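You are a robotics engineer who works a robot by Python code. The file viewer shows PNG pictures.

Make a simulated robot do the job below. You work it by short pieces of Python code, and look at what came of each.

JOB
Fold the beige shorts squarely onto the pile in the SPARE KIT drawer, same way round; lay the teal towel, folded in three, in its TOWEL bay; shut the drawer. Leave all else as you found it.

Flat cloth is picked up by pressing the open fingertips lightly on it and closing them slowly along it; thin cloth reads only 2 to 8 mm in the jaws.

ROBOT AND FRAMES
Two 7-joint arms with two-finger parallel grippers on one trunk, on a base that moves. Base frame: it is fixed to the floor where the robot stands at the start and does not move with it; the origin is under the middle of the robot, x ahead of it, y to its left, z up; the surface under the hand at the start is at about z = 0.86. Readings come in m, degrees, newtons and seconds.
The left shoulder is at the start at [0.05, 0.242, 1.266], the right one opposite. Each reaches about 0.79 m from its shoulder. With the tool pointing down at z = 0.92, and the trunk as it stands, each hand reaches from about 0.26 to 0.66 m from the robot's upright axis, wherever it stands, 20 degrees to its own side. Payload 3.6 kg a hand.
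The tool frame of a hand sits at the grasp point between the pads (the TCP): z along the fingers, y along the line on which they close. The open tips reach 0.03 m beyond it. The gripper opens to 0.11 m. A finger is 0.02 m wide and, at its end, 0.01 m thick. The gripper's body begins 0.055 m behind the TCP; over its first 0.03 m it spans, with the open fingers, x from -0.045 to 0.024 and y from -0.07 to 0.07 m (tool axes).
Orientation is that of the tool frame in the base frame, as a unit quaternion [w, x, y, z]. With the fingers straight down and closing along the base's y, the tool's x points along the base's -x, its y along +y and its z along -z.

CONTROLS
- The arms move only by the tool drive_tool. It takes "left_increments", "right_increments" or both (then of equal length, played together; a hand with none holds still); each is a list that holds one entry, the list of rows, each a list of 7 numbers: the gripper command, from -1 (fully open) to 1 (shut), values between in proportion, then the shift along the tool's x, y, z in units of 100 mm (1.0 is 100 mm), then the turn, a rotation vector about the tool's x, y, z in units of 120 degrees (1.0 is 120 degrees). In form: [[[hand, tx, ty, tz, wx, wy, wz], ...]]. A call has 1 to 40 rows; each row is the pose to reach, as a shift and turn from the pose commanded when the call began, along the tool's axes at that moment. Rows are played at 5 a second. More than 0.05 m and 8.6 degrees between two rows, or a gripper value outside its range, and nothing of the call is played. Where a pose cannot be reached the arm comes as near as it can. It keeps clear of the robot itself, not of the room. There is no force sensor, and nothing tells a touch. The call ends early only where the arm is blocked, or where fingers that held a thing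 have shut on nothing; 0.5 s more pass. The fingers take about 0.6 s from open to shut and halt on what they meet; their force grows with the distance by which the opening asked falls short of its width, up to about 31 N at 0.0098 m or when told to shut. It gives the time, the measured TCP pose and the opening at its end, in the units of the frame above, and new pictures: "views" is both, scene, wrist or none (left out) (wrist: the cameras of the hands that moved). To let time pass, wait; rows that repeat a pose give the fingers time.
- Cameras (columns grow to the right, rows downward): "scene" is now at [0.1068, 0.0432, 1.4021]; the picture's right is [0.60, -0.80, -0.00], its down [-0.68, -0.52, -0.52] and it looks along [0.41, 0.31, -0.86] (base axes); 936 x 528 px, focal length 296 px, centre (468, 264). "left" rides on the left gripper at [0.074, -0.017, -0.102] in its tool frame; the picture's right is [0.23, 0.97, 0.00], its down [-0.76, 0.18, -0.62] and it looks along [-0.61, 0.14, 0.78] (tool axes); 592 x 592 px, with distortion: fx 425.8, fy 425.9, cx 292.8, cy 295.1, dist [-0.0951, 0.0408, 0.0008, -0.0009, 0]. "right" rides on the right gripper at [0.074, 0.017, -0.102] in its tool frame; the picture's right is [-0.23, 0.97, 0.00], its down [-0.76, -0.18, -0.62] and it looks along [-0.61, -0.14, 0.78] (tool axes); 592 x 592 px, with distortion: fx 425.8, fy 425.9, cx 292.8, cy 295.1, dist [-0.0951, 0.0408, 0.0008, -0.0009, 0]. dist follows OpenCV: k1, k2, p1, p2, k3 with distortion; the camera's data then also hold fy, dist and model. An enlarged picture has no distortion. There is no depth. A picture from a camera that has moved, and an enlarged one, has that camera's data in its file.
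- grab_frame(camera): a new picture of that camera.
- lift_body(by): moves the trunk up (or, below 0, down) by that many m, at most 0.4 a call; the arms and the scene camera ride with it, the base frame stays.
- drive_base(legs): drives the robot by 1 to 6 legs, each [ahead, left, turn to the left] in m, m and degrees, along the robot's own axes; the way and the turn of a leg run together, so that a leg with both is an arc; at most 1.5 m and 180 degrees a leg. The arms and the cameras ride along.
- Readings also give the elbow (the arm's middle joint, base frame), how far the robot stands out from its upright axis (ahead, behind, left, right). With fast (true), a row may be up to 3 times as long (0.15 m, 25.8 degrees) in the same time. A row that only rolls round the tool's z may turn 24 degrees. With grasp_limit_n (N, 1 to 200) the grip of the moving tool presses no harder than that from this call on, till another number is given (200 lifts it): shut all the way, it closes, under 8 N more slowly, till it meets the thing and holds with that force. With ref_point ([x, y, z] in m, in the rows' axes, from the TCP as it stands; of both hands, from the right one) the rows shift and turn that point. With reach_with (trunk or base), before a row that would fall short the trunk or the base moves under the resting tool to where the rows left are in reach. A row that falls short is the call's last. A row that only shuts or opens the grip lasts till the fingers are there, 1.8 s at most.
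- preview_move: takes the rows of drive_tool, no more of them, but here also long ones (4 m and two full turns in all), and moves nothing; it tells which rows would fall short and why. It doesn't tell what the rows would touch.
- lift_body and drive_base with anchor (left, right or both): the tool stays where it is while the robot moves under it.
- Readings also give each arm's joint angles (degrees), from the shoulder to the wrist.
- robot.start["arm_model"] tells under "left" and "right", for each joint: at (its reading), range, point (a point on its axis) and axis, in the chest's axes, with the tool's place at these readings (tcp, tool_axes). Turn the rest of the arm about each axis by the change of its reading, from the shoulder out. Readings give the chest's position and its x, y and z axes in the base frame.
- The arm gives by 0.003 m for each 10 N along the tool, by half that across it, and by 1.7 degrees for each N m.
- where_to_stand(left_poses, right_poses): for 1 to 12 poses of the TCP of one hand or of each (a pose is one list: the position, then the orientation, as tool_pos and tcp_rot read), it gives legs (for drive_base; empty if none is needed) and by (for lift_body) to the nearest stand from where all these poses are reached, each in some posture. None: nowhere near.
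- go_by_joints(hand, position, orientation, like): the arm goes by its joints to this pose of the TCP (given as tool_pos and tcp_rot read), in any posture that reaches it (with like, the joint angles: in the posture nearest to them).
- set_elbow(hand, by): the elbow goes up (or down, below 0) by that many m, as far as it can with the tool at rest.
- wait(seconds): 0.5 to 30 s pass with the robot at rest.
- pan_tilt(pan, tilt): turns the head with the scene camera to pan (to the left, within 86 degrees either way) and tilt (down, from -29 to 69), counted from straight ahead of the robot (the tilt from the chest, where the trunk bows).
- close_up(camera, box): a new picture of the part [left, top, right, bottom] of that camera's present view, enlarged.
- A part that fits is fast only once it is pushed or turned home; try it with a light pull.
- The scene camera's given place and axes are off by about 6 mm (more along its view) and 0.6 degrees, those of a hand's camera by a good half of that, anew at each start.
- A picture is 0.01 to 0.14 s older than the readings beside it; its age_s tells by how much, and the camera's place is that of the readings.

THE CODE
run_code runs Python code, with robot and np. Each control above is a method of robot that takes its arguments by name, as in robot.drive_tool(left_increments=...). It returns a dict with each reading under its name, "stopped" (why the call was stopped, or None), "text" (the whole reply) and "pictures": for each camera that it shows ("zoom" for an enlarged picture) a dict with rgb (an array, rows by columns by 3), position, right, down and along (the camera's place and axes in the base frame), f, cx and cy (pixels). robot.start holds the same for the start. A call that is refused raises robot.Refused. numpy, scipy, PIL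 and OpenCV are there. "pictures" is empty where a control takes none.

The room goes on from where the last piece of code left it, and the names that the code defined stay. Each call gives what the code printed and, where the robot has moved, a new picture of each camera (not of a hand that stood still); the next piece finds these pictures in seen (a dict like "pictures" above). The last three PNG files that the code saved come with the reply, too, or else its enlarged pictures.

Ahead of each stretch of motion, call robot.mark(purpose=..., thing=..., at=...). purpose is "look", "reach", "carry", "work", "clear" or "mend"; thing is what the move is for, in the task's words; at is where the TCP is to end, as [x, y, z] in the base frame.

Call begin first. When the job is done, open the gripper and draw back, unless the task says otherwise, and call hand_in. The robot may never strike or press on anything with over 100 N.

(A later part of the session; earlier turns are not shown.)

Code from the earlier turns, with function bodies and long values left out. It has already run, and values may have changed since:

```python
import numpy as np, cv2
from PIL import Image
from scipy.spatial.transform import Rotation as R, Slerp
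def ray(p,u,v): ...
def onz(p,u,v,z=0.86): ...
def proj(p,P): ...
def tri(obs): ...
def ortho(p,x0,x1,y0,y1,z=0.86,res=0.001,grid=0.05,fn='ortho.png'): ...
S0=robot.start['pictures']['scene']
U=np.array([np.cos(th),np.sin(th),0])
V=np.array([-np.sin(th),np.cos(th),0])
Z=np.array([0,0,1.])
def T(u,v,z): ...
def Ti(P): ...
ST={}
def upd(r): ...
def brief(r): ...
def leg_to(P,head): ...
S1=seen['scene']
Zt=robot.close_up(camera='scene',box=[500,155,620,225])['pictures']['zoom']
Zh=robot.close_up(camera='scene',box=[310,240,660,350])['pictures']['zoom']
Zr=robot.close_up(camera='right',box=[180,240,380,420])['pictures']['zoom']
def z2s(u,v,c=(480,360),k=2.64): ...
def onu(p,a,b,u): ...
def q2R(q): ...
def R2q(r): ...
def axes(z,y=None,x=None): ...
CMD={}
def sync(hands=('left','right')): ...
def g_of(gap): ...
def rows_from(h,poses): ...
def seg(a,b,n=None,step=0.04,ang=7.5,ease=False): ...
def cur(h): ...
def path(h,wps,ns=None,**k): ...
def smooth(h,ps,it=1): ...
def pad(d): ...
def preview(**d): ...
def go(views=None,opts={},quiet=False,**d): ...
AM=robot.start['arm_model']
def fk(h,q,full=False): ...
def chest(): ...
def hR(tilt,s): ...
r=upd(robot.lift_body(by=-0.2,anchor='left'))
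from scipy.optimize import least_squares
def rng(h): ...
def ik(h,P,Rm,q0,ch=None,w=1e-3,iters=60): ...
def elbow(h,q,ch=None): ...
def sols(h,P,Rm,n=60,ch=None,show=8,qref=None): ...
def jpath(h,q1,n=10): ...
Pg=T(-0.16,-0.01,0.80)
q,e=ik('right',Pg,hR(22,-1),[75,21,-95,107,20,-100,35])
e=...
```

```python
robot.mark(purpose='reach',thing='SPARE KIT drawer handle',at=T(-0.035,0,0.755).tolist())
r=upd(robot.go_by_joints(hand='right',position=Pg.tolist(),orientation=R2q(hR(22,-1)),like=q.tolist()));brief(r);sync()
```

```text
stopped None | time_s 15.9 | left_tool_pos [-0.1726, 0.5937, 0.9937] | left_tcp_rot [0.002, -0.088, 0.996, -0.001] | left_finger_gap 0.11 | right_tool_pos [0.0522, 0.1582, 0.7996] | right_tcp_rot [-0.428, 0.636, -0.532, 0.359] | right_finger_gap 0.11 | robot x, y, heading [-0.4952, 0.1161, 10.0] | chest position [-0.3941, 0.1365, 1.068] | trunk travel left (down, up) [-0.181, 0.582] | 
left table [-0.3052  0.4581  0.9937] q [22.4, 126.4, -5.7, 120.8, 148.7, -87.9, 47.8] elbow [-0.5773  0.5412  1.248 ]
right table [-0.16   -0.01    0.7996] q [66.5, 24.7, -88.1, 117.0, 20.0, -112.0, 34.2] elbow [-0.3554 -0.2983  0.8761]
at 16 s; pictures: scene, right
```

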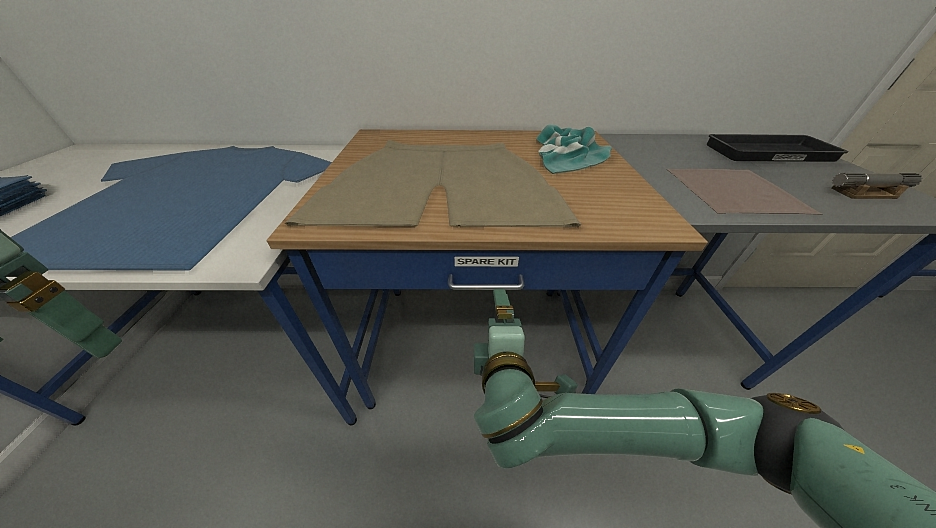

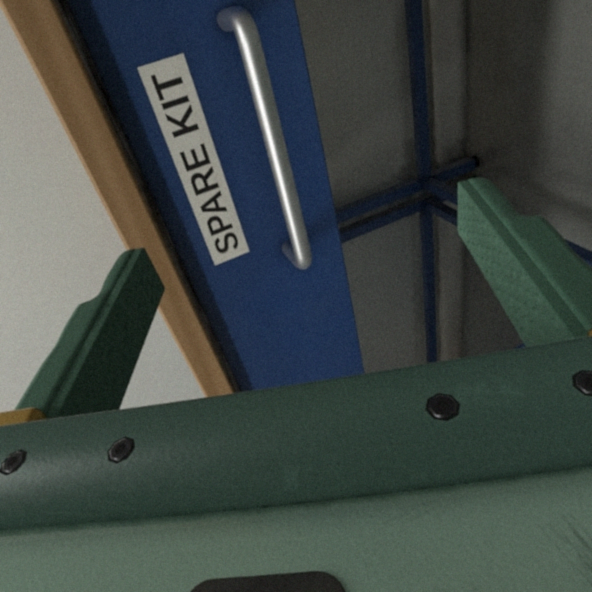

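```python
S3=seen['scene'];R3=seen['right']
Zs3=robot.close_up(camera='scene',box=[410,235,590,335])['pictures']['zoom']
Zr3=robot.close_up(camera='right',box=[70,0,370,300])['pictures']['zoom']
Zs3b=robot.close_up(camera='scene',box=[260,90,720,300])['pictures']['zoom']
```

```text
at 16 s; pictures: 024_zoom.png, 025_zoom.png, 026_zoom.png
```

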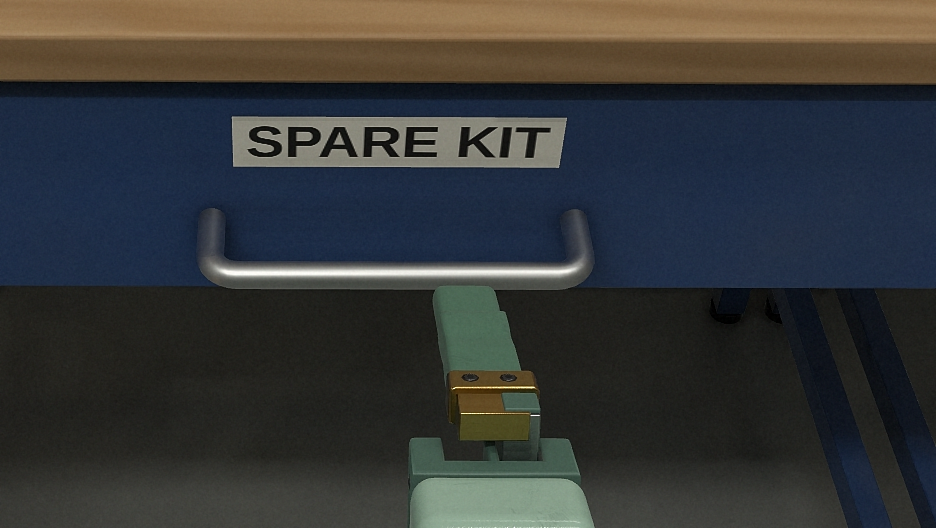

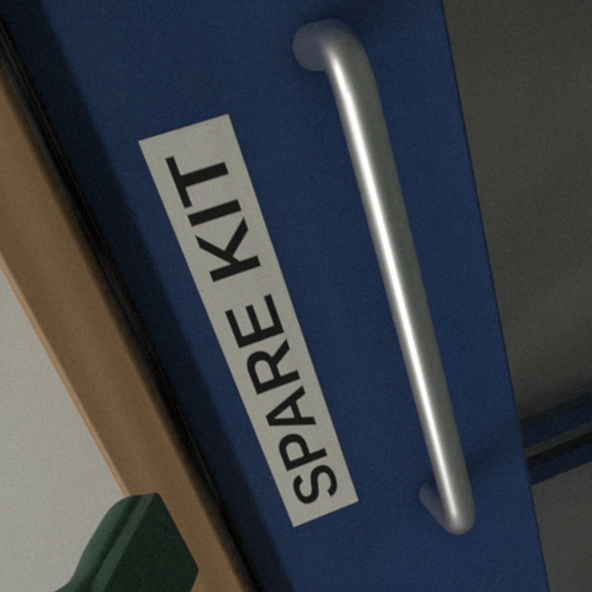

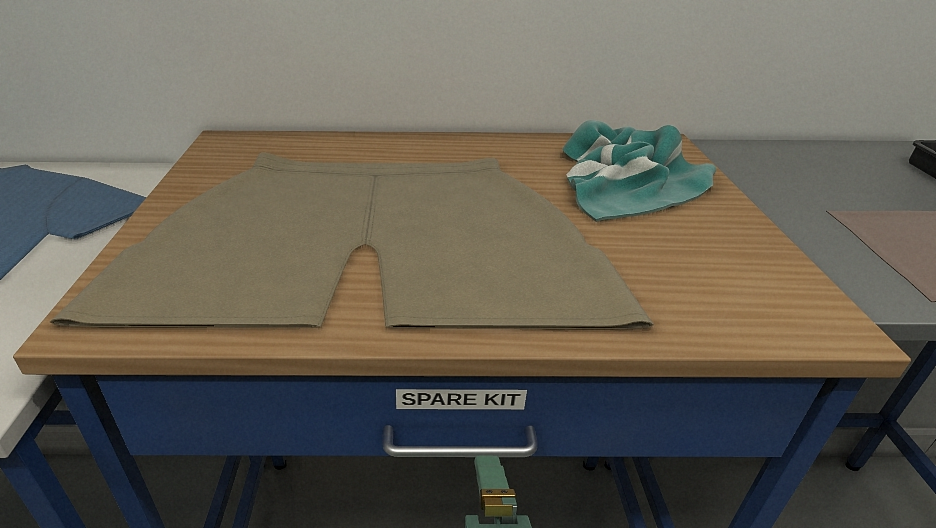

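```python
L0=robot.start['pictures']['left'];R0=robot.start['pictures']['right']
CAL={'scene':np.zeros(6),'left':np.zeros(6),'right':np.zeros(6)}
def cal(p,cam,x=None):
    x=CAL[cam] if x is None else x
    M=np.stack([p['right'],p['down'],p['along']],1)
    M2=M@R.from_rotvec(x[3:]).as_matrix()
    q=dict(p);q['position']=np.array(p['position'])+M@x[:3];q['right'],q['down'],q['along']=M2.T
    return q
OBS={
'LBL':[('right',Zr,496,384),('right',Zr3,358,501),('scene',Zs3,233,167)],
'LBR':[('right',Zr,117,444),('right',Zr3,229,114),('scene',Zs3,560,168),('scene',Zh,523,274)],
'LTL':[('right',Zr3,294,526),('scene',Zs3,232,117)],
'LTR':[('right',Zr3,138,141),('scene',Zs3,567,118),('scene',Zh,525,256)],
'pL':[('right',Zr,513,317),('right',Zr3,432,497),('scene',Zs3,212,217),('scene',S0,*z2s(286,190))],
'pR':[('right',Zr,102,388),('right',Zr3,313,47),('scene',Zs3,574,218),('scene',Zh,529,294),('scene',S0,*z2s(451,277))],
'cL':[('right',Zr,497,255),('right',Zr3,458,517),('scene',Zs3,216,271),('scene',S0,*z2s(270,222))],
'cR':[('right',Zr,83,323),('right',Zr3,346,45),('scene',Zs3,577,272),('scene',S0,*z2s(430,312))],
'FL':[('scene',S0,262,246),('scene',Zh,19,229),('scene',Zs3b,14,357)],
'FR':[('scene',S0,691,466),('scene',Zs3b,910,361)],
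'BL':[('scene',S0,425,96),('scene',S1,376,171),('scene',Zs3b,203,131)],
'crotch':[('scene',S0,443,225),('left',L0,191,179),('scene',Zs3b,365,245)],
'hemRo':[('scene',S0,*z2s(645,265)),('scene',Zs3b,652,324)],
'hemRi':[('scene',S0,*z2s(291,96)),('scene',Zs3b,386,325)],
'hemLi':[('scene',S0,*z2s(213,58)),('scene',Zs3b,321,324)],
'tow':[('right',R0,382,276),('scene',Zt,288,474),('scene',Zs3b,596,219)],
}
KNOWN=[]
pr,rr=CMD['right']
KNOWN.append(('scene',Zs3,465,289,pr+rr.apply([0,-0.062,0.03]),0.003))
def BA():
    names=list(OBS);X0=[tri([o[1:] for o in OBS[n]])[0] for n in names]
    def f(x):
        cs={'scene':x[0:6],'left':x[6:12],'right':x[12:18]};res=[]
        res+=list(x[0:6]/np.array([.006,.006,.01,.0105,.0105,.0105]))+list(x[6:18]/np.array([.004]*3+[.006]*3+[.004]*3+[.006]*3))
        for i,n in enumerate(names):
            X=x[18+3*i:21+3*i]
            for cam,p,u,v in OBS[n]:
                o,d=ray(cal(p,cam,cs[cam]),u,v);e=(X-o)-d*((X-o)@d);res+=list(e/0.002)
        for cam,p,u,v,X,s in KNOWN:
            o,d=ray(cal(p,cam,cs[cam]),u,v);e=(X-o)-d*((X-o)@d);res+=list(e/s)
        return np.array(res)
    s=least_squares(f,np.r_[np.zeros(18),np.ravel(X0)],loss='soft_l1',x_scale=0.01)
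    x=s.x
    for i,c in enumerate(['scene','left','right']):
        CAL[c]=x[6*i:6*i+6];print(c,CAL[c][:3],np.degrees(CAL[c][3:]))
    out={}
    for i,n in enumerate(names):
        X,e=tri([(cal(p,cam),u,v) for cam,p,u,v in OBS[n]]);print(n,Ti(X),np.round(e,4));out[n]=X
    return out
PTS=BA()
```

```text
scene [-0.0004 -0.0097 -0.0008] [ 0.7583  0.03   -0.6171]
left [ 0.0017 -0.0005  0.0002] [0.0131 0.0496 0.0167]
right [-0.0011 -0.0026  0.0006] [ 0.3191 -0.0938 -0.0018]
LBL [0.0215 0.0759 0.788 ] [0.0004 0.0004 0.0008]
LBR [ 0.0239 -0.064   0.7865] [0.0003 0.0008 0.0007 0.0003]
LTL [0.0218 0.0757 0.8154] [0.0006 0.0006]
LTR [ 0.0242 -0.064   0.8145] [0.0003 0.0004 0.0002]
pL [0.0207 0.0858 0.7584] [0.0005 0.0008 0.0004 0.0007]
pR [ 0.0225 -0.0735  0.757 ] [0.0013 0.001  0.0011 0.0013 0.0008]
cL [-0.0082  0.083   0.756 ] [0.001  0.0017 0.0017 0.0005]
cR [-0.0085 -0.0712  0.7548] [0.0009 0.0015 0.0009 0.0014]
FL [0.0106 0.4574 0.8617] [0.0008 0.001  0.0004]
FR [ 0.0193 -0.4454  0.8623] [0.0006 0.0006]
BL [0.7085 0.463  0.8644] [0.0026 0.0018 0.0011]
crotch [0.2483 0.1245 0.8689] [0.0007 0.0004 0.0006]
hemRo [ 0.0645 -0.1945  0.8734] [0.0002 0.0002]
hemRi [0.0607 0.0864 0.8706] [0.0008 0.0008]
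hemLi [0.0588 0.1556 0.873 ] [0.0005 0.0005]
tow [ 0.3244 -0.1894  0.8731] [0.0001 0.0004 0.0003]
at 16 s; pictures: none, as the robot has not moved
```

```python
O=(PTS['FL']+PTS['FR'])/2;O[2]=0
d=PTS['FL']-PTS['FR'];th=np.arctan2(d[1],d[0])-np.pi/2;print(np.degrees(th))
U=np.array([np.cos(th),np.sin(th),0]);V=np.array([-np.sin(th),np.cos(th),0]);HEAD=float(np.degrees(th))
for n in PTS: print(n,Ti(PTS[n]))
BAR=T(-0.0265,0,0.756)
Rh=hR(20,-1);zt=Rh.apply([0,0,1])
Pgr=BAR-0.011*zt
ps=path('right',[(Pgr-0.05*zt,Rh,g_of(0.045)),(Pgr,Rh,g_of(0.04))],ns=[3,3])
ps+=[(Pgr,Rh,1.0)]
robot.mark(purpose='reach',thing='SPARE KIT drawer handle',at=Pgr.tolist())
r=go(right=ps)
```

```text
10.620944719505124
LBL [0.0072 0.0698 0.788 ]
LBR [ 0.0083 -0.0701  0.7865]
LTL [0.0075 0.0696 0.8154]
LTR [ 0.0086 -0.07    0.8145]
pL [0.0065 0.0798 0.7584]
pR [ 0.0068 -0.0795  0.757 ]
cL [-0.0224  0.0772  0.756 ]
cR [-0.0241 -0.077   0.7548]
FL [0.     0.4515 0.8617]
FR [ 0.     -0.4515  0.8623]
BL [0.698  0.4503 0.8644]
crotch [0.2345 0.1162 0.8689]
hemRo [ 0.0476 -0.2009  0.8734]
hemRi [0.0465 0.08   0.8706]
hemLi [0.0453 0.1492 0.873 ]
tow [ 0.3075 -0.1984  0.8731]
right table [-0.0377  0.0002  0.759 ] err [-0.0008  0.0002 -0.0008] ang err 0.3 gap 0.0118 q [77.0, 15.2, -94.0, 81.8, 11.8, -79.3, 30.6]
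at 18 s; pictures: scene, right
```

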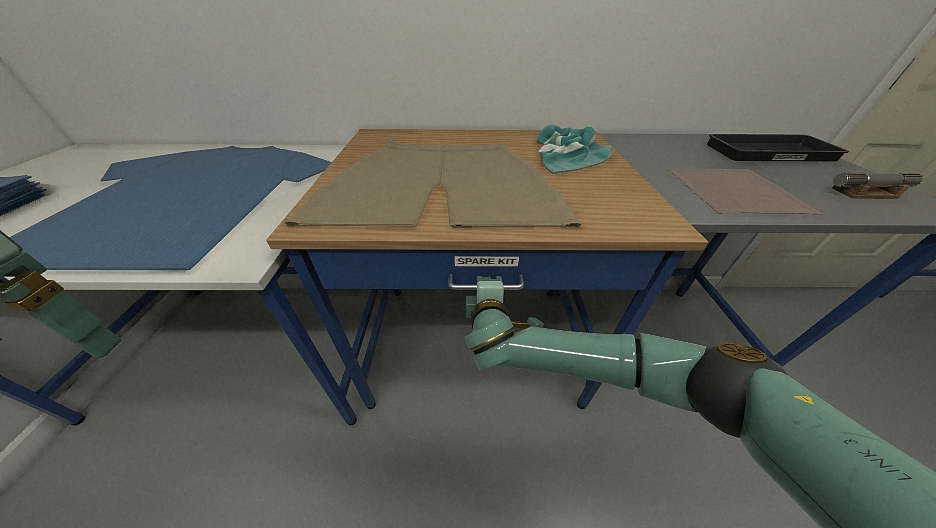

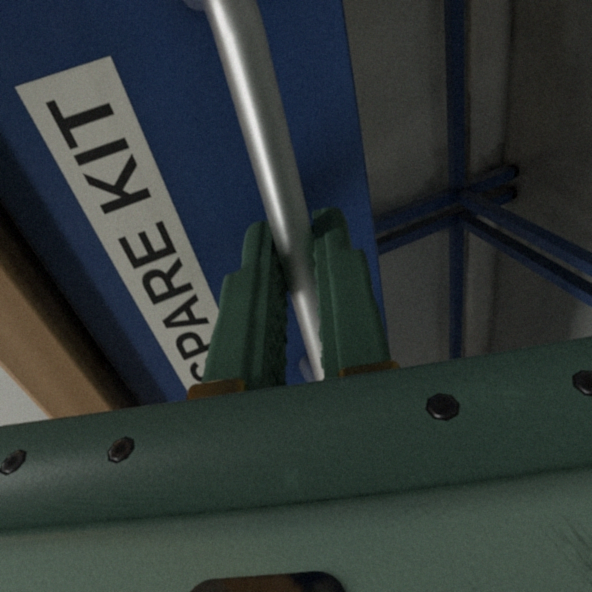

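```python
preview(right=[(Pgr-d*U,Rh,1) for d in(0.05,0.1,0.15,0.18,0.2,0.22)])
robot.mark(purpose='work',thing='SPARE KIT drawer',at=(Pgr-0.16*U).tolist())
r=go(right=path('right',[(Pgr-0.16*U,Rh,1)],ns=[8],ease=True))
```

```text
every row is in reach
right table [-0.1961 -0.0009  0.7588] err [ 0.0008 -0.0009 -0.001 ] ang err 0.4 gap 0.0118 q [61.4, 22.1, -92.2, 112.7, 10.8, -111.1, 37.8]
at 20 s; pictures: scene, right
```

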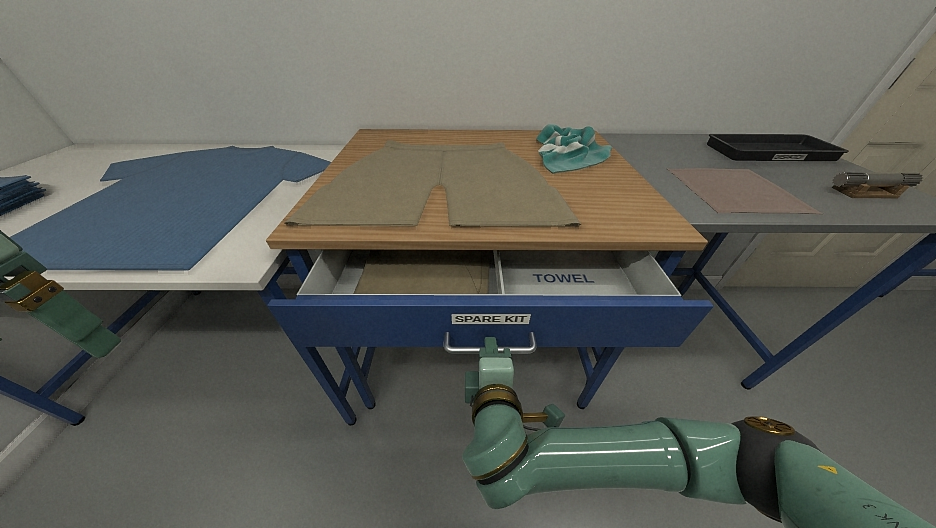

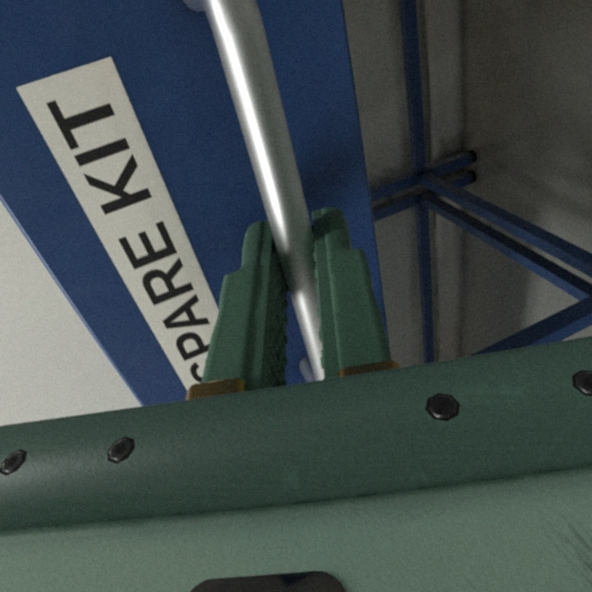

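```python
S4=seen['scene']
Z4=robot.close_up(camera='scene',box=[290,230,700,320])['pictures']['zoom']
Z4b=robot.close_up(camera='scene',box=[340,240,510,305])['pictures']['zoom']
preview(right=[(Pgr-d*U,Rh,1) for d in(0.2,0.22,0.24,0.26,0.28,0.30,0.32,0.34)])
print(Ti(ST['chest position']))
```

```text
right hand would fall short: row 5, 6, 7, 8 (row 5: the arm would meet the robot's body; short by 0.016 m and 0.0 degrees; the last pose is in reach with the trunk moved by 0.1 m; with reach_with the robot looks for a place from which the rows are in reach)
[-0.617   0.0462  1.0673]
at 20 s; pictures: scene, 032_zoom.png, 033_zoom.png
```

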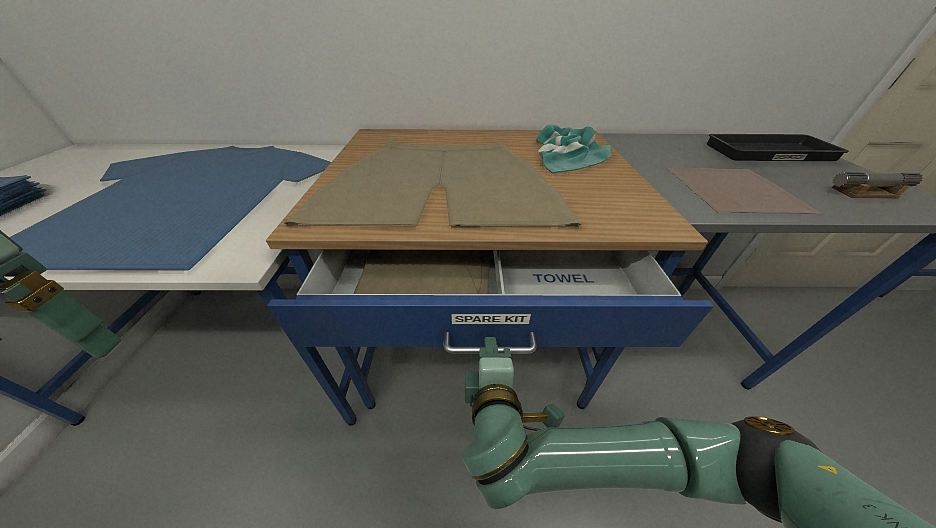

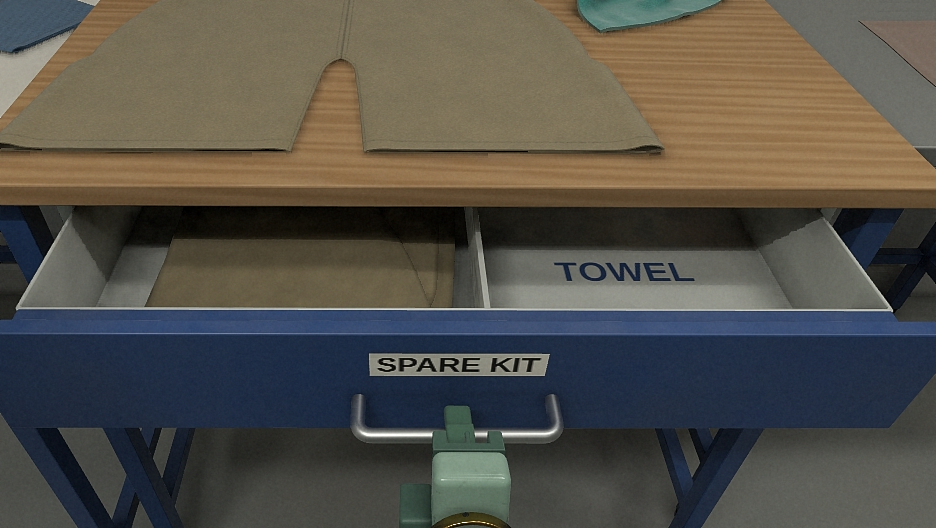

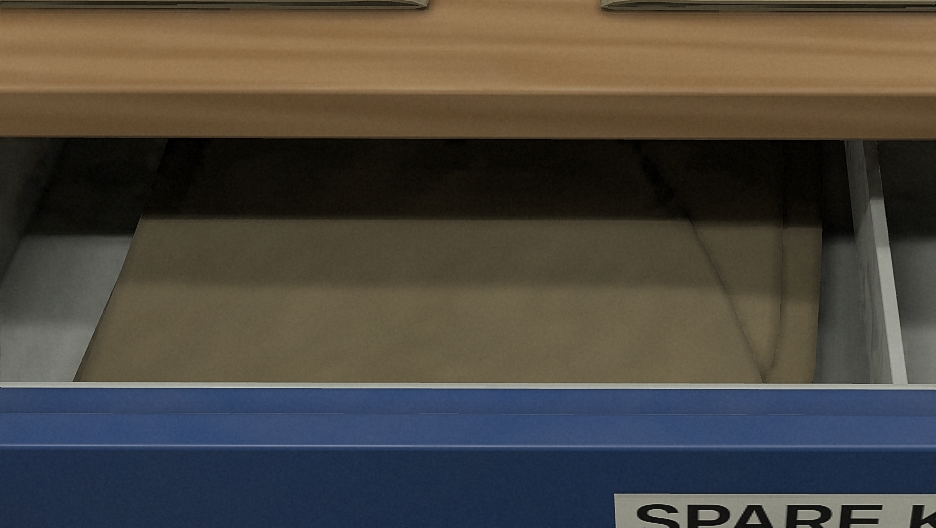

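```python
x,y,h=ST['robot x, y, heading']
lg=leg_to(np.array([x,y,0])-0.12*U,h);print(lg)
robot.mark(purpose='work',thing='SPARE KIT drawer',at=(Pgr-0.28*U).tolist())
r=upd(robot.drive_base(legs=[lg]));brief(r);sync()
```

```text
[-0.11999295294580797, -0.0013004781217354523, 0.0]
stopped None | time_s 21.2 | left_tool_pos [-0.2891, 0.5713, 0.9931] | left_tcp_rot [0.002, -0.088, 0.996, -0.001] | left_finger_gap 0.11 | right_tool_pos [-0.0903, 0.145, 0.7587] | right_tcp_rot [-0.441, 0.629, -0.526, 0.366] | right_finger_gap 0.0118 | robot x, y, heading [-0.6124, 0.0988, 10.3] | chest position [-0.5103, 0.1144, 1.0671] | trunk travel left (down, up) [-0.18, 0.583] | 
left table [-0.4344  0.4546  0.9931] q [22.6, 126.4, -5.8, 120.8, 148.8, -88.0, 47.8] elbow [-0.706   0.5411  1.2469]
right table [-0.3176 -0.001   0.7587] q [61.1, 22.2, -92.2, 113.1, 10.7, -111.5, 37.9] elbow [-0.5095 -0.2886  0.8499]
at 21 s; pictures: scene, right, left
```

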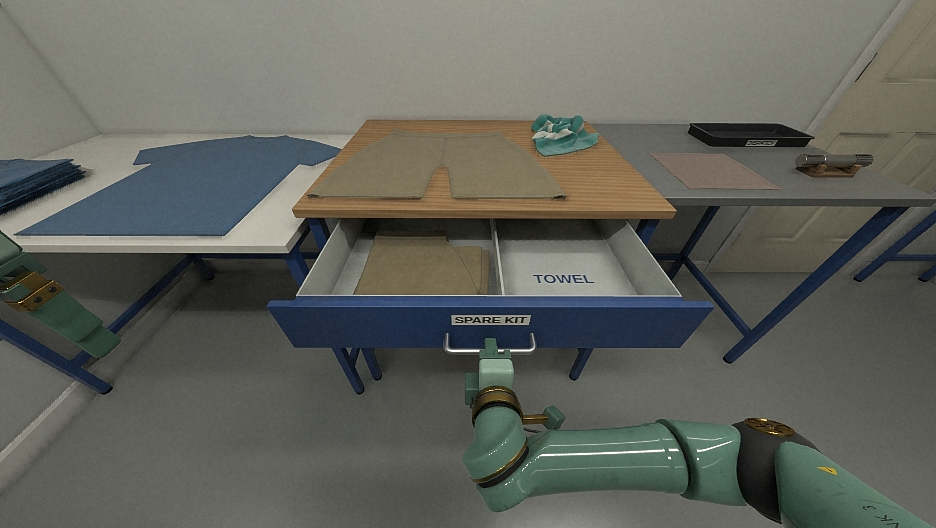

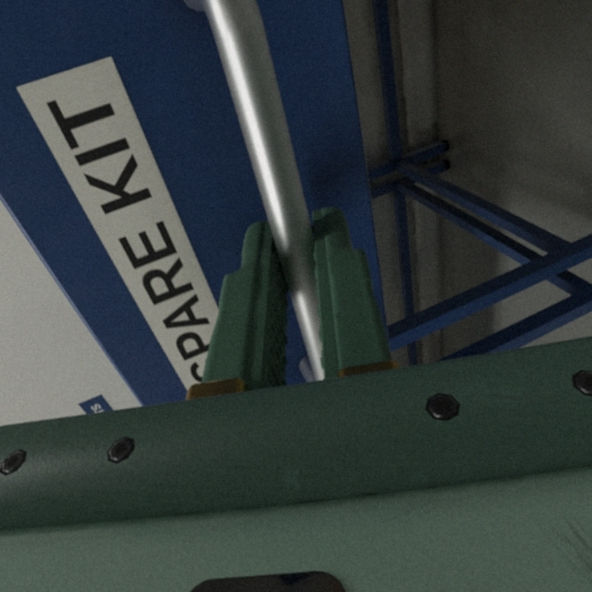

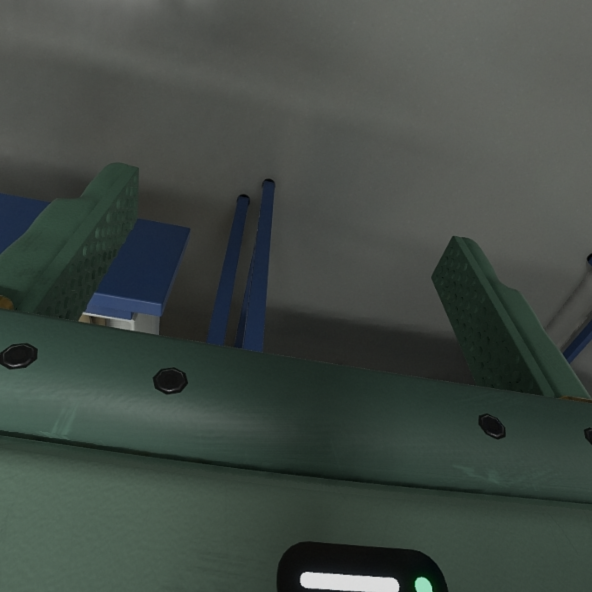

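```python
S5=seen['scene']
Z5=robot.close_up(camera='scene',box=[290,205,700,320])['pictures']['zoom']
Z5b=robot.close_up(camera='scene',box=[340,212,505,302])['pictures']['zoom']
im=Z5b['rgb'].astype(float);im=np.clip((im/255)**0.7*1.35*255,0,255).astype(np.uint8)
Image.fromarray(im).save('a.png');Image.fromarray(Z5['rgb']).save('b.png')
```

```text
at 21 s; pictures: a.png, b.png
```

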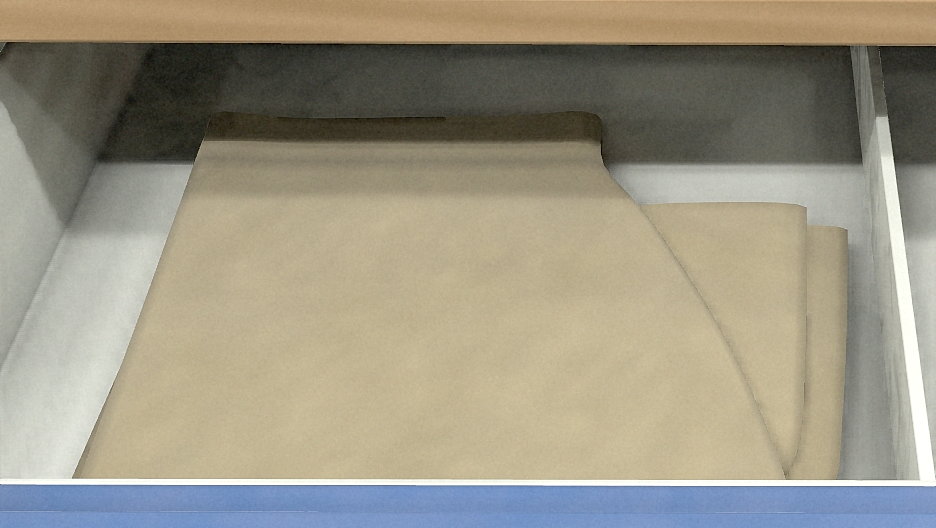

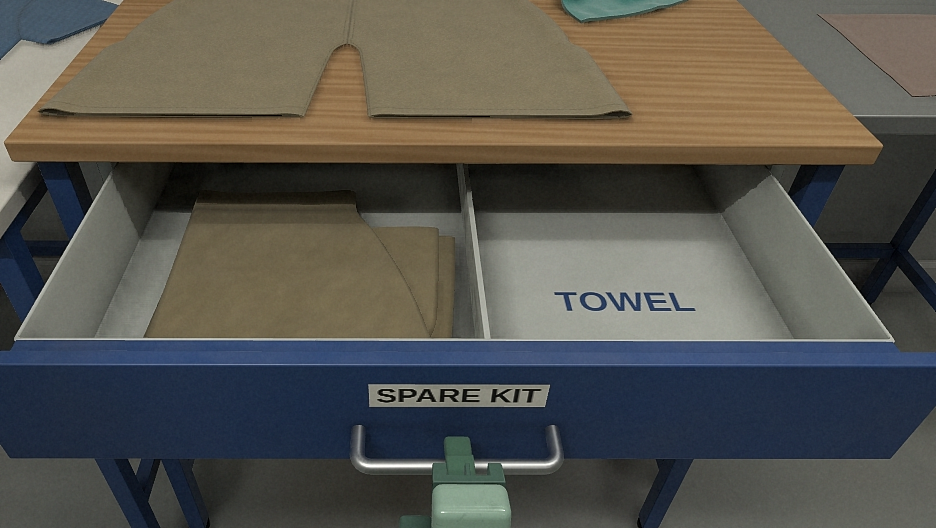

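```python
ZT=0.862
def pz(p,cam,u,v,z): return Ti(onz(cal(p,cam),u,v,z))
def pv(p,cam,a,b,v):
    o,d=ray(cal(p,cam),a,b); t=(v-Ti(o)[1])/(d@V); return Ti(o+t*d)
def pu(p,cam,a,b,u):
    o,d=ray(cal(p,cam),a,b); t=(u-Ti(o)[0])/(d@U); return Ti(o+t*d)
def orthoT(p,cam,u0,u1,v0,v1,z=0.866,res=0.001,grid=0.05,fn='ortho.png',gain=1.0,pts=None,polys=None):
    p=cal(p,cam)
    us=np.arange(u1,u0,-res); vs=np.arange(v1,v0,-res)
    A,B=np.meshgrid(us,vs,indexing='ij')
    P=O+A.reshape(-1,1)*U+B.reshape(-1,1)*V+z*Z
    uv=proj(p,P).reshape(A.shape+(2,)).astype(np.float32)
    dd=(P-np.array(p['position']));ok=((dd@p['along'])/np.linalg.norm(dd,axis=1)).reshape(A.shape)>(0.6 if p.get('dist') is not None else 0.05)
    uv[~ok]=-10
    im=cv2.remap(np.ascontiguousarray(p['rgb']),uv[...,0],uv[...,1],cv2.INTER_CUBIC)
    im=np.clip(im.astype(float)*gain,0,255).astype(np.uint8);raw=im.copy()
    rc=lambda u,v:(int(round((v1-v)/res)),int(round((u1-u)/res)))
    if grid:
        ov=im.copy();gu=np.arange(np.ceil(u0/grid)*grid,u1,grid);gv=np.arange(np.ceil(v0/grid)*grid,v1,grid)
        for g in gu: cv2.line(ov,rc(g,v1),rc(g,v0),(255,255,255),1)
        for g in gv: cv2.line(ov,rc(u1,g),rc(u0,g),(255,255,255),1)
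        im=cv2.addWeighted(ov,0.2,im,0.8,0)
        for g in gu: cv2.putText(im,'%.2f'%g,(2,rc(g,v1)[1]-2),0,0.38,(255,255,0),1)
        for g in gv: cv2.putText(im,'%.2f'%g,(rc(u1,g)[0]+2,12),0,0.38,(255,255,0),1)
    for q in (pts or []): cv2.circle(im,rc(q[0],q[1]),3,(255,0,0),1)
    for pl in (polys or []): cv2.polylines(im,[np.array([rc(q[0],q[1]) for q in pl],np.int32)],True,(255,0,0),1)
    if fn: Image.fromarray(im).save(fn)
    return raw
print('cam',Ti(S5['position']))
uf=0.0075-0.2807
print('front panel top',pu(Z5,'scene',468,364,uf),'bottom',pu(Z5,'scene',468,458,uf))
zt=pu(Z5,'scene',468,364,uf)[2]
print('panel back edge',pz(Z5,'scene',468,351,zt))
for du in(0.018,0.022):
    print('box top',pu(Z5,'scene',15,340,uf+du),pu(Z5,'scene',893,341,uf+du),pu(Z5,'scene',487,339,uf+du))
bl=pu(Z5,'scene',18,340,uf+0.02);br=pu(Z5,'scene',889,341,uf+0.02)
print('floor',pv(Z5,'scene',97,335,bl[1]),pv(Z5,'scene',154,211,bl[1]),pv(Z5,'scene',793,338,br[1]),pv(Z5,'scene',722,213,br[1]))
for z in(0.74,0.75,0.76):
    print(z,[np.round(pz(Z5b,'scene',a,b,z),3) for a,b in[(212,112),(599,112),(805,205),(847,228),(74,479),(787,475)]])
orthoT(S0,'scene',-0.02,0.72,-0.47,0.47,z=0.869,fn='a.png',gain=1.2)
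orthoT(Zs3b,'scene',-0.02,0.72,-0.47,0.47,z=0.869,fn='b.png',gain=1.2)
orthoT(Z5,'scene',-0.3,0.15,-0.4,0.4,z=0.745,fn='c.png',gain=1.3);
```

```text
cam [-0.6093  0.045   1.2194]
front panel top [-0.2732 -0.005   0.8397] bottom [-0.2732 -0.0136  0.7149]
panel back edge [-0.2603 -0.0059  0.8397]
box top [-0.2552  0.3378  0.8448] [-0.2552 -0.3307  0.8468] [-0.2552 -0.0202  0.8476]
box top [-0.2512  0.3412  0.8404] [-0.2512 -0.3351  0.8425] [-0.2512 -0.0209  0.8432]
floor [-0.1592  0.3372  0.7468] [0.0389 0.3372 0.7474] [-0.1653 -0.3298  0.7524] [ 0.0294 -0.3298  0.7555]
0.74 [array([0.092, 0.297, 0.74 ]), array([0.094, 0.103, 0.74 ]), array([0.019, 0.002, 0.74 ]), array([ 0.002, -0.017,  0.74 ]), array([-0.157,  0.295,  0.74 ]), array([-0.153,  0.016,  0.74 ])]
0.75 [array([0.078, 0.292, 0.75 ]), array([0.08 , 0.102, 0.75 ]), array([0.006, 0.003, 0.75 ]), array([-0.011, -0.015,  0.75 ]), array([-0.166,  0.29 ,  0.75 ]), array([-0.162,  0.016,  0.75 ])]
0.76 [array([0.064, 0.287, 0.76 ]), array([0.065, 0.101, 0.76 ]), array([-0.007,  0.004,  0.76 ]), array([-0.023, -0.014,  0.76 ]), array([-0.175,  0.284,  0.76 ]), array([-0.172,  0.017,  0.76 ])]
at 21 s; pictures: a.png, b.png, c.png
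```

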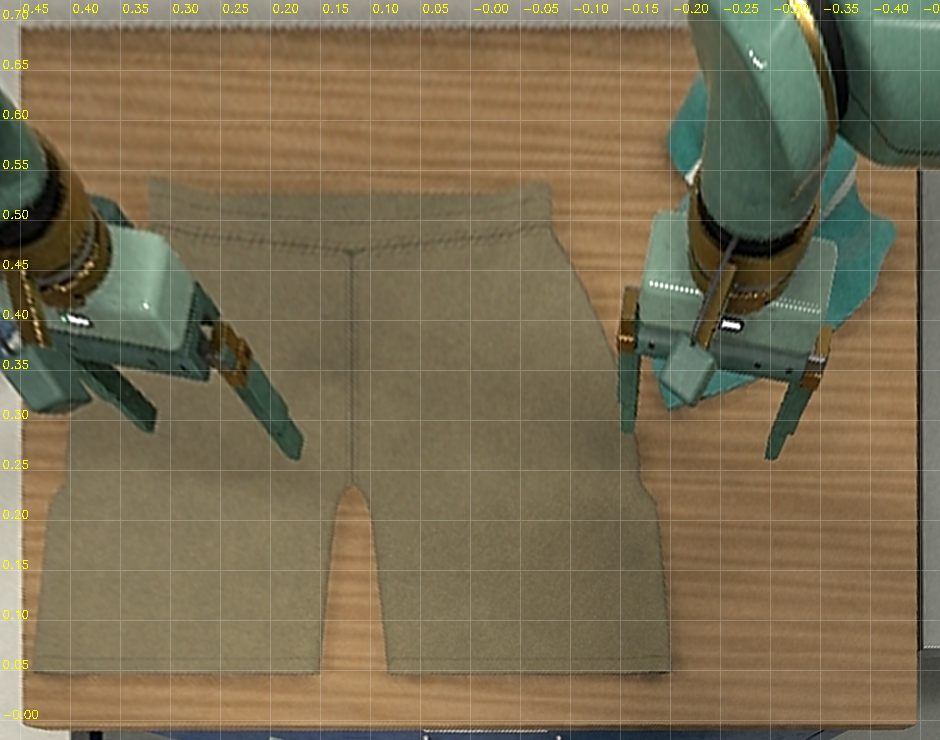

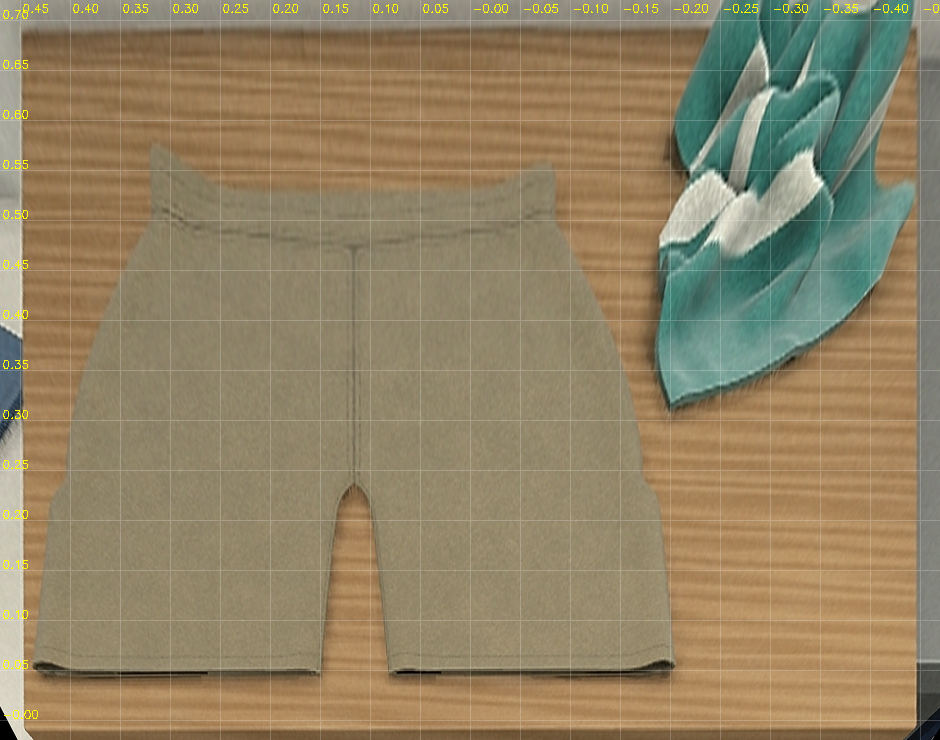

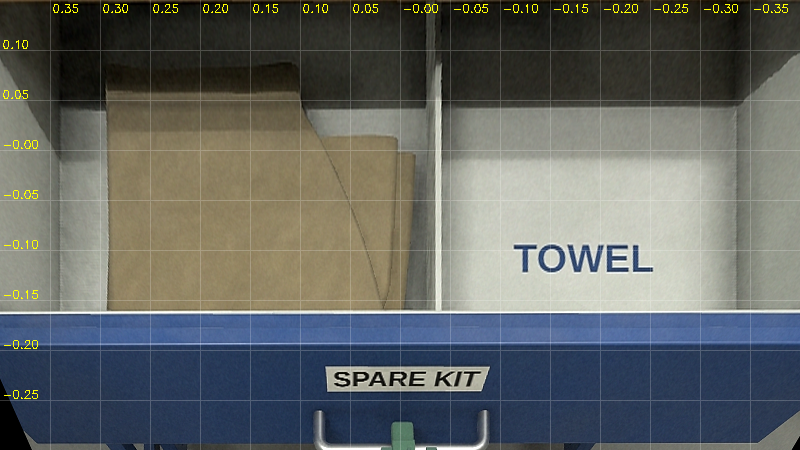

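```python
def down(yaw=0,lean_u=0,lean_v=0):
    # yaw about Z from 'camera toward the robot'; lean_u>0: fingers point away (+u); lean_v>0: fingers point left (+v)
    r=axes(-Z,y=V)
    r=R.from_rotvec(np.radians(yaw)*Z)*r
    z=-Z+np.tan(np.radians(lean_u))*U+np.tan(np.radians(lean_v))*V;z/=np.linalg.norm(z)
    ax=np.cross(-Z,z);n=np.linalg.norm(ax)
    return r if n<1e-9 else R.from_rotvec(ax/n*np.arcsin(n))*r
pr=path('right',[(Pgr-0.36*U,Rh,1)],ns=[10],ease=True)
pl=path('left',[(T(-0.29,0.17,1.04),down(),-1)],ns=[10],ease=True)
preview(left=pl,right=pr)
robot.mark(purpose='work',thing='SPARE KIT drawer',at=(Pgr-0.36*U).tolist())
r=go(left=pl,right=pr)
```

```text
left hand would fall short: row 9, 10 (row 9: joint 2 at its end (1 is at the shoulder); short by 0.007 m and 0.0 degrees; another posture of the arm reaches the last pose; with reach_with the robot looks for a place from which the rows are in reach)
left table [-0.3036  0.1951  1.0366] err [-0.0136  0.0251 -0.0034] ang err 0.3 gap 0.11 q [-50.8, 146.6, 88.1, 94.0, 153.1, -123.6, 105.5]
right table [-0.3901 -0.0013  0.7586] err [ 0.0068 -0.0013 -0.0012] ang err 0.5 gap 0.0118 q [51.4, 22.2, -93.3, 121.9, 6.7, -123.6, 40.0]
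at 24 s; pictures: scene, right, left
```

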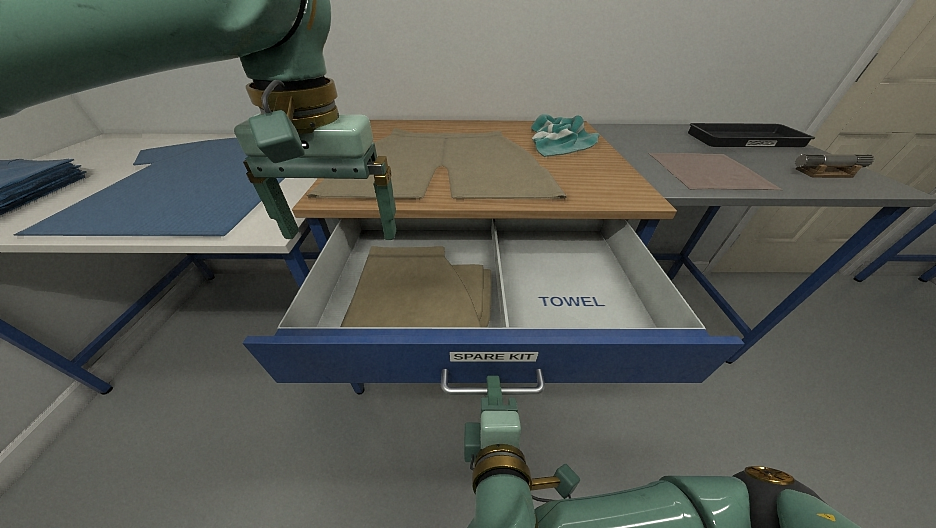

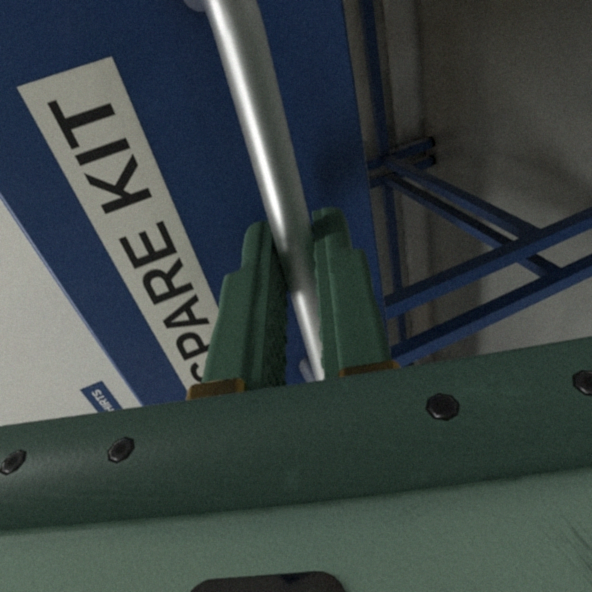

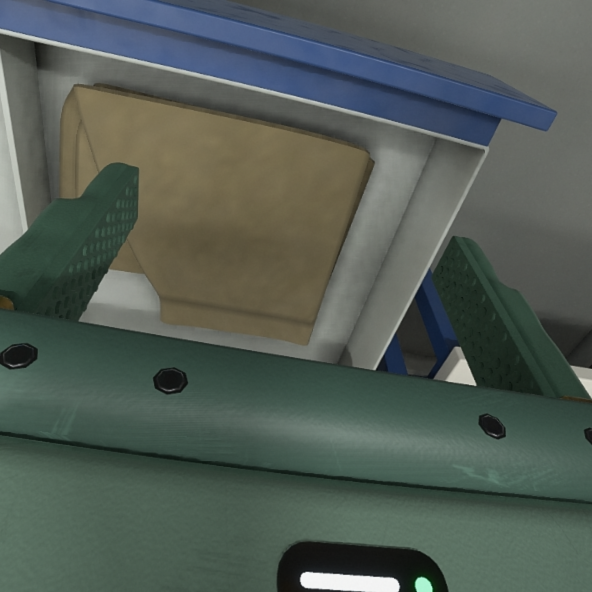

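```python
print(r['text']);sync()
S6=seen['scene'];L6=seen['left']
Z6=robot.close_up(camera='scene',box=[335,235,505,335])['pictures']['zoom']
ZL6=robot.close_up(camera='left',box=[40,30,400,390])['pictures']['zoom']
ZL6b=robot.close_up(camera='left',box=[45,65,165,185])['pictures']['zoom']
def bright(im,g=0.75,k=1.25): return np.clip((im/255.)**g*k*255,0,255).astype(np.uint8)
Image.fromarray(bright(Z6['rgb'])).save('a.png');Image.fromarray(bright(ZL6['rgb'])).save('b.png');Image.fromarray(bright(ZL6b['rgb'])).save('c.png')
```

```text
time_s: 24.3
left_tool_pos: [-0.1127, 0.3403, 1.0366]
left_tcp_rot: [0.001, -0.093, 0.996, 0.002]
left_finger_gap: 0.11
left_joint angles: [-50.8, 146.6, 88.1, 94.0, 153.1, -123.6, 105.5]
left_elbow: [-0.31, 0.5451, 1.17]
left hand out of reach, approached as far as the arm can: row 9 (row 9: joint 2 at its end (1 is at the shoulder); short by 0.007 m and 0.0 degrees)
right_tool_pos: [-0.1615, 0.1313, 0.7586]
right_tcp_rot: [-0.44, 0.628, -0.527, 0.367]
right_finger_gap: 0.0118
right_joint angles: [51.4, 22.2, -93.3, 121.9, 6.7, -123.6, 40.0]
right_elbow: [-0.2641, -0.1799, 0.817]
left joints allow a turn about the tool's z of: [280.0, -70.0]
right joints allow a turn about the tool's z of: [200.0, -290.0]
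trunk travel left (down, up): [-0.18, 0.583]
robot x, y, heading: [-0.6121, 0.0989, 10.3]
stands out: [0.59, 0.28, 0.45, 0.39]
chest position: [-0.5103, 0.1142, 1.0672]
chest axes: [[0.9463, 0.1686, -0.2759], [-0.1752, 0.9845, 0.0005], [0.2717, 0.0479, 0.9612]]
head pan, tilt: [0.0, 42.1]
at 24 s; pictures: a.png, b.png, c.png
```

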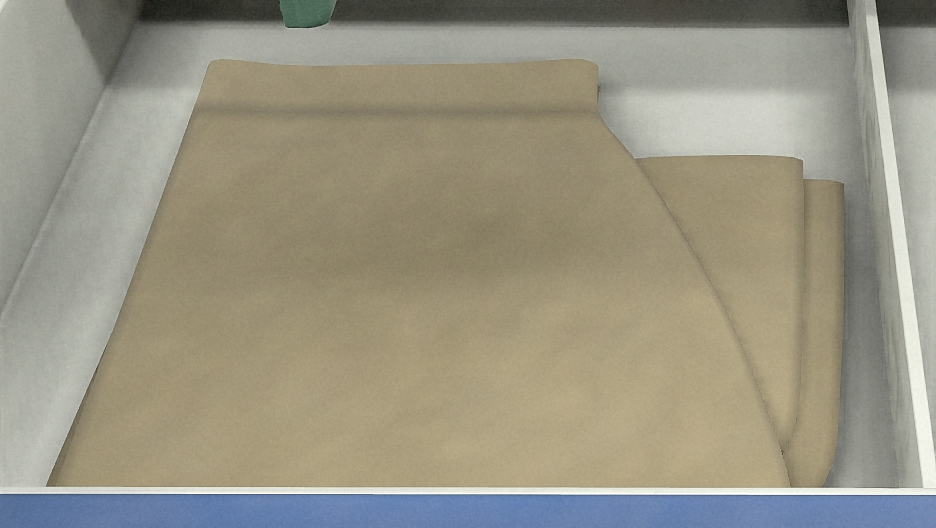

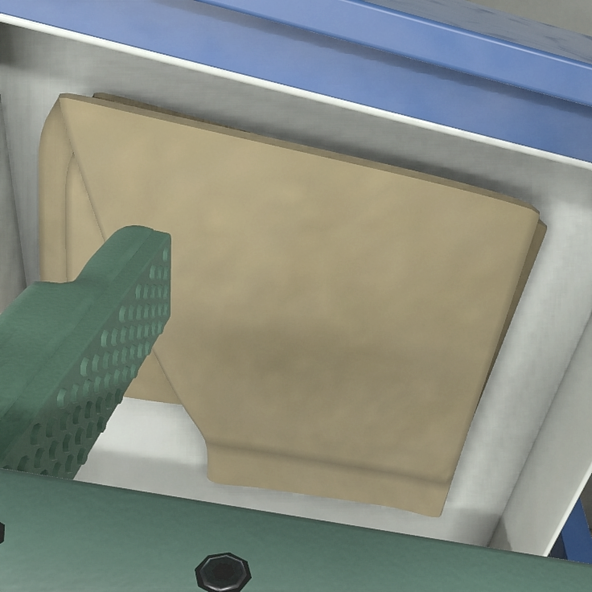

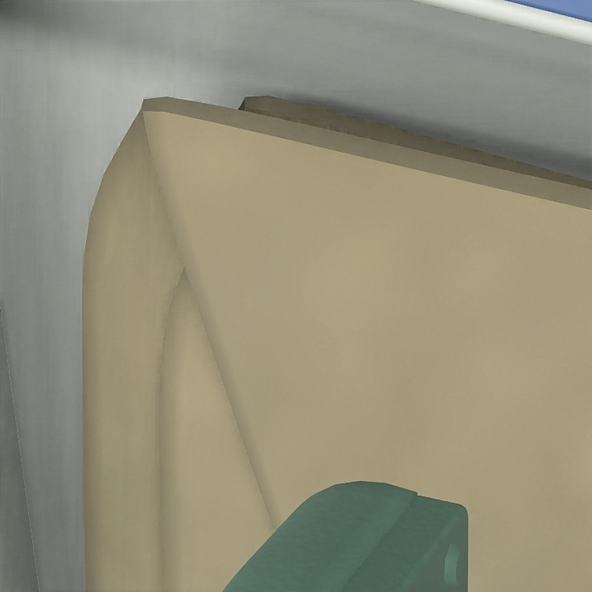

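```python
def tr(*obs):
    X,e=tri([(cal(p,c),u,v) for c,p,u,v in obs]);return Ti(X),np.round(e,4)
OPEN=0.3533
print('waistL',tr(('scene',Z6,210,61),('left',ZL6,441,516)))
print('waistR',tr(('scene',Z6,597,63),('left',ZL6,211,481)))
print('bandR',tr(('scene',Z6,599,113),('left',ZL6,206,441)))
print('bandL',tr(('scene',Z6,194,111),('left',ZL6,451,481)))
print('box corner',tr(('scene',S6,277,328),('left',L6,488,149)),'panel',tr(('scene',S6,244,343),('left',L6,556,112)))
orthoT(Z6,'scene',-0.35,0.1,-0.1,0.4,z=0.775,res=0.0007,fn='a.png',gain=1.4)
orthoT(L6,'left',-0.35,0.1,-0.1,0.4,z=0.775,res=0.0007,fn='b.png',gain=1.4);
```

```text
waistL (array([-0.0088,  0.2869,  0.7603]), array([0.0004, 0.0004]))
waistR (array([0.0108, 0.1023, 0.744 ]), array([0.0009, 0.0009]))
bandR (array([-0.0365,  0.0983,  0.7511]), array([0.0009, 0.0009]))
bandL (array([-0.0494,  0.284 ,  0.7627]), array([0.0005, 0.0005]))
box corner (array([-0.3056,  0.3543,  0.8217]), array([0.0026, 0.0026])) panel (array([-0.3453,  0.3794,  0.8375]), array([0.0018, 0.0018]))
at 24 s; pictures: a.png, b.png
```

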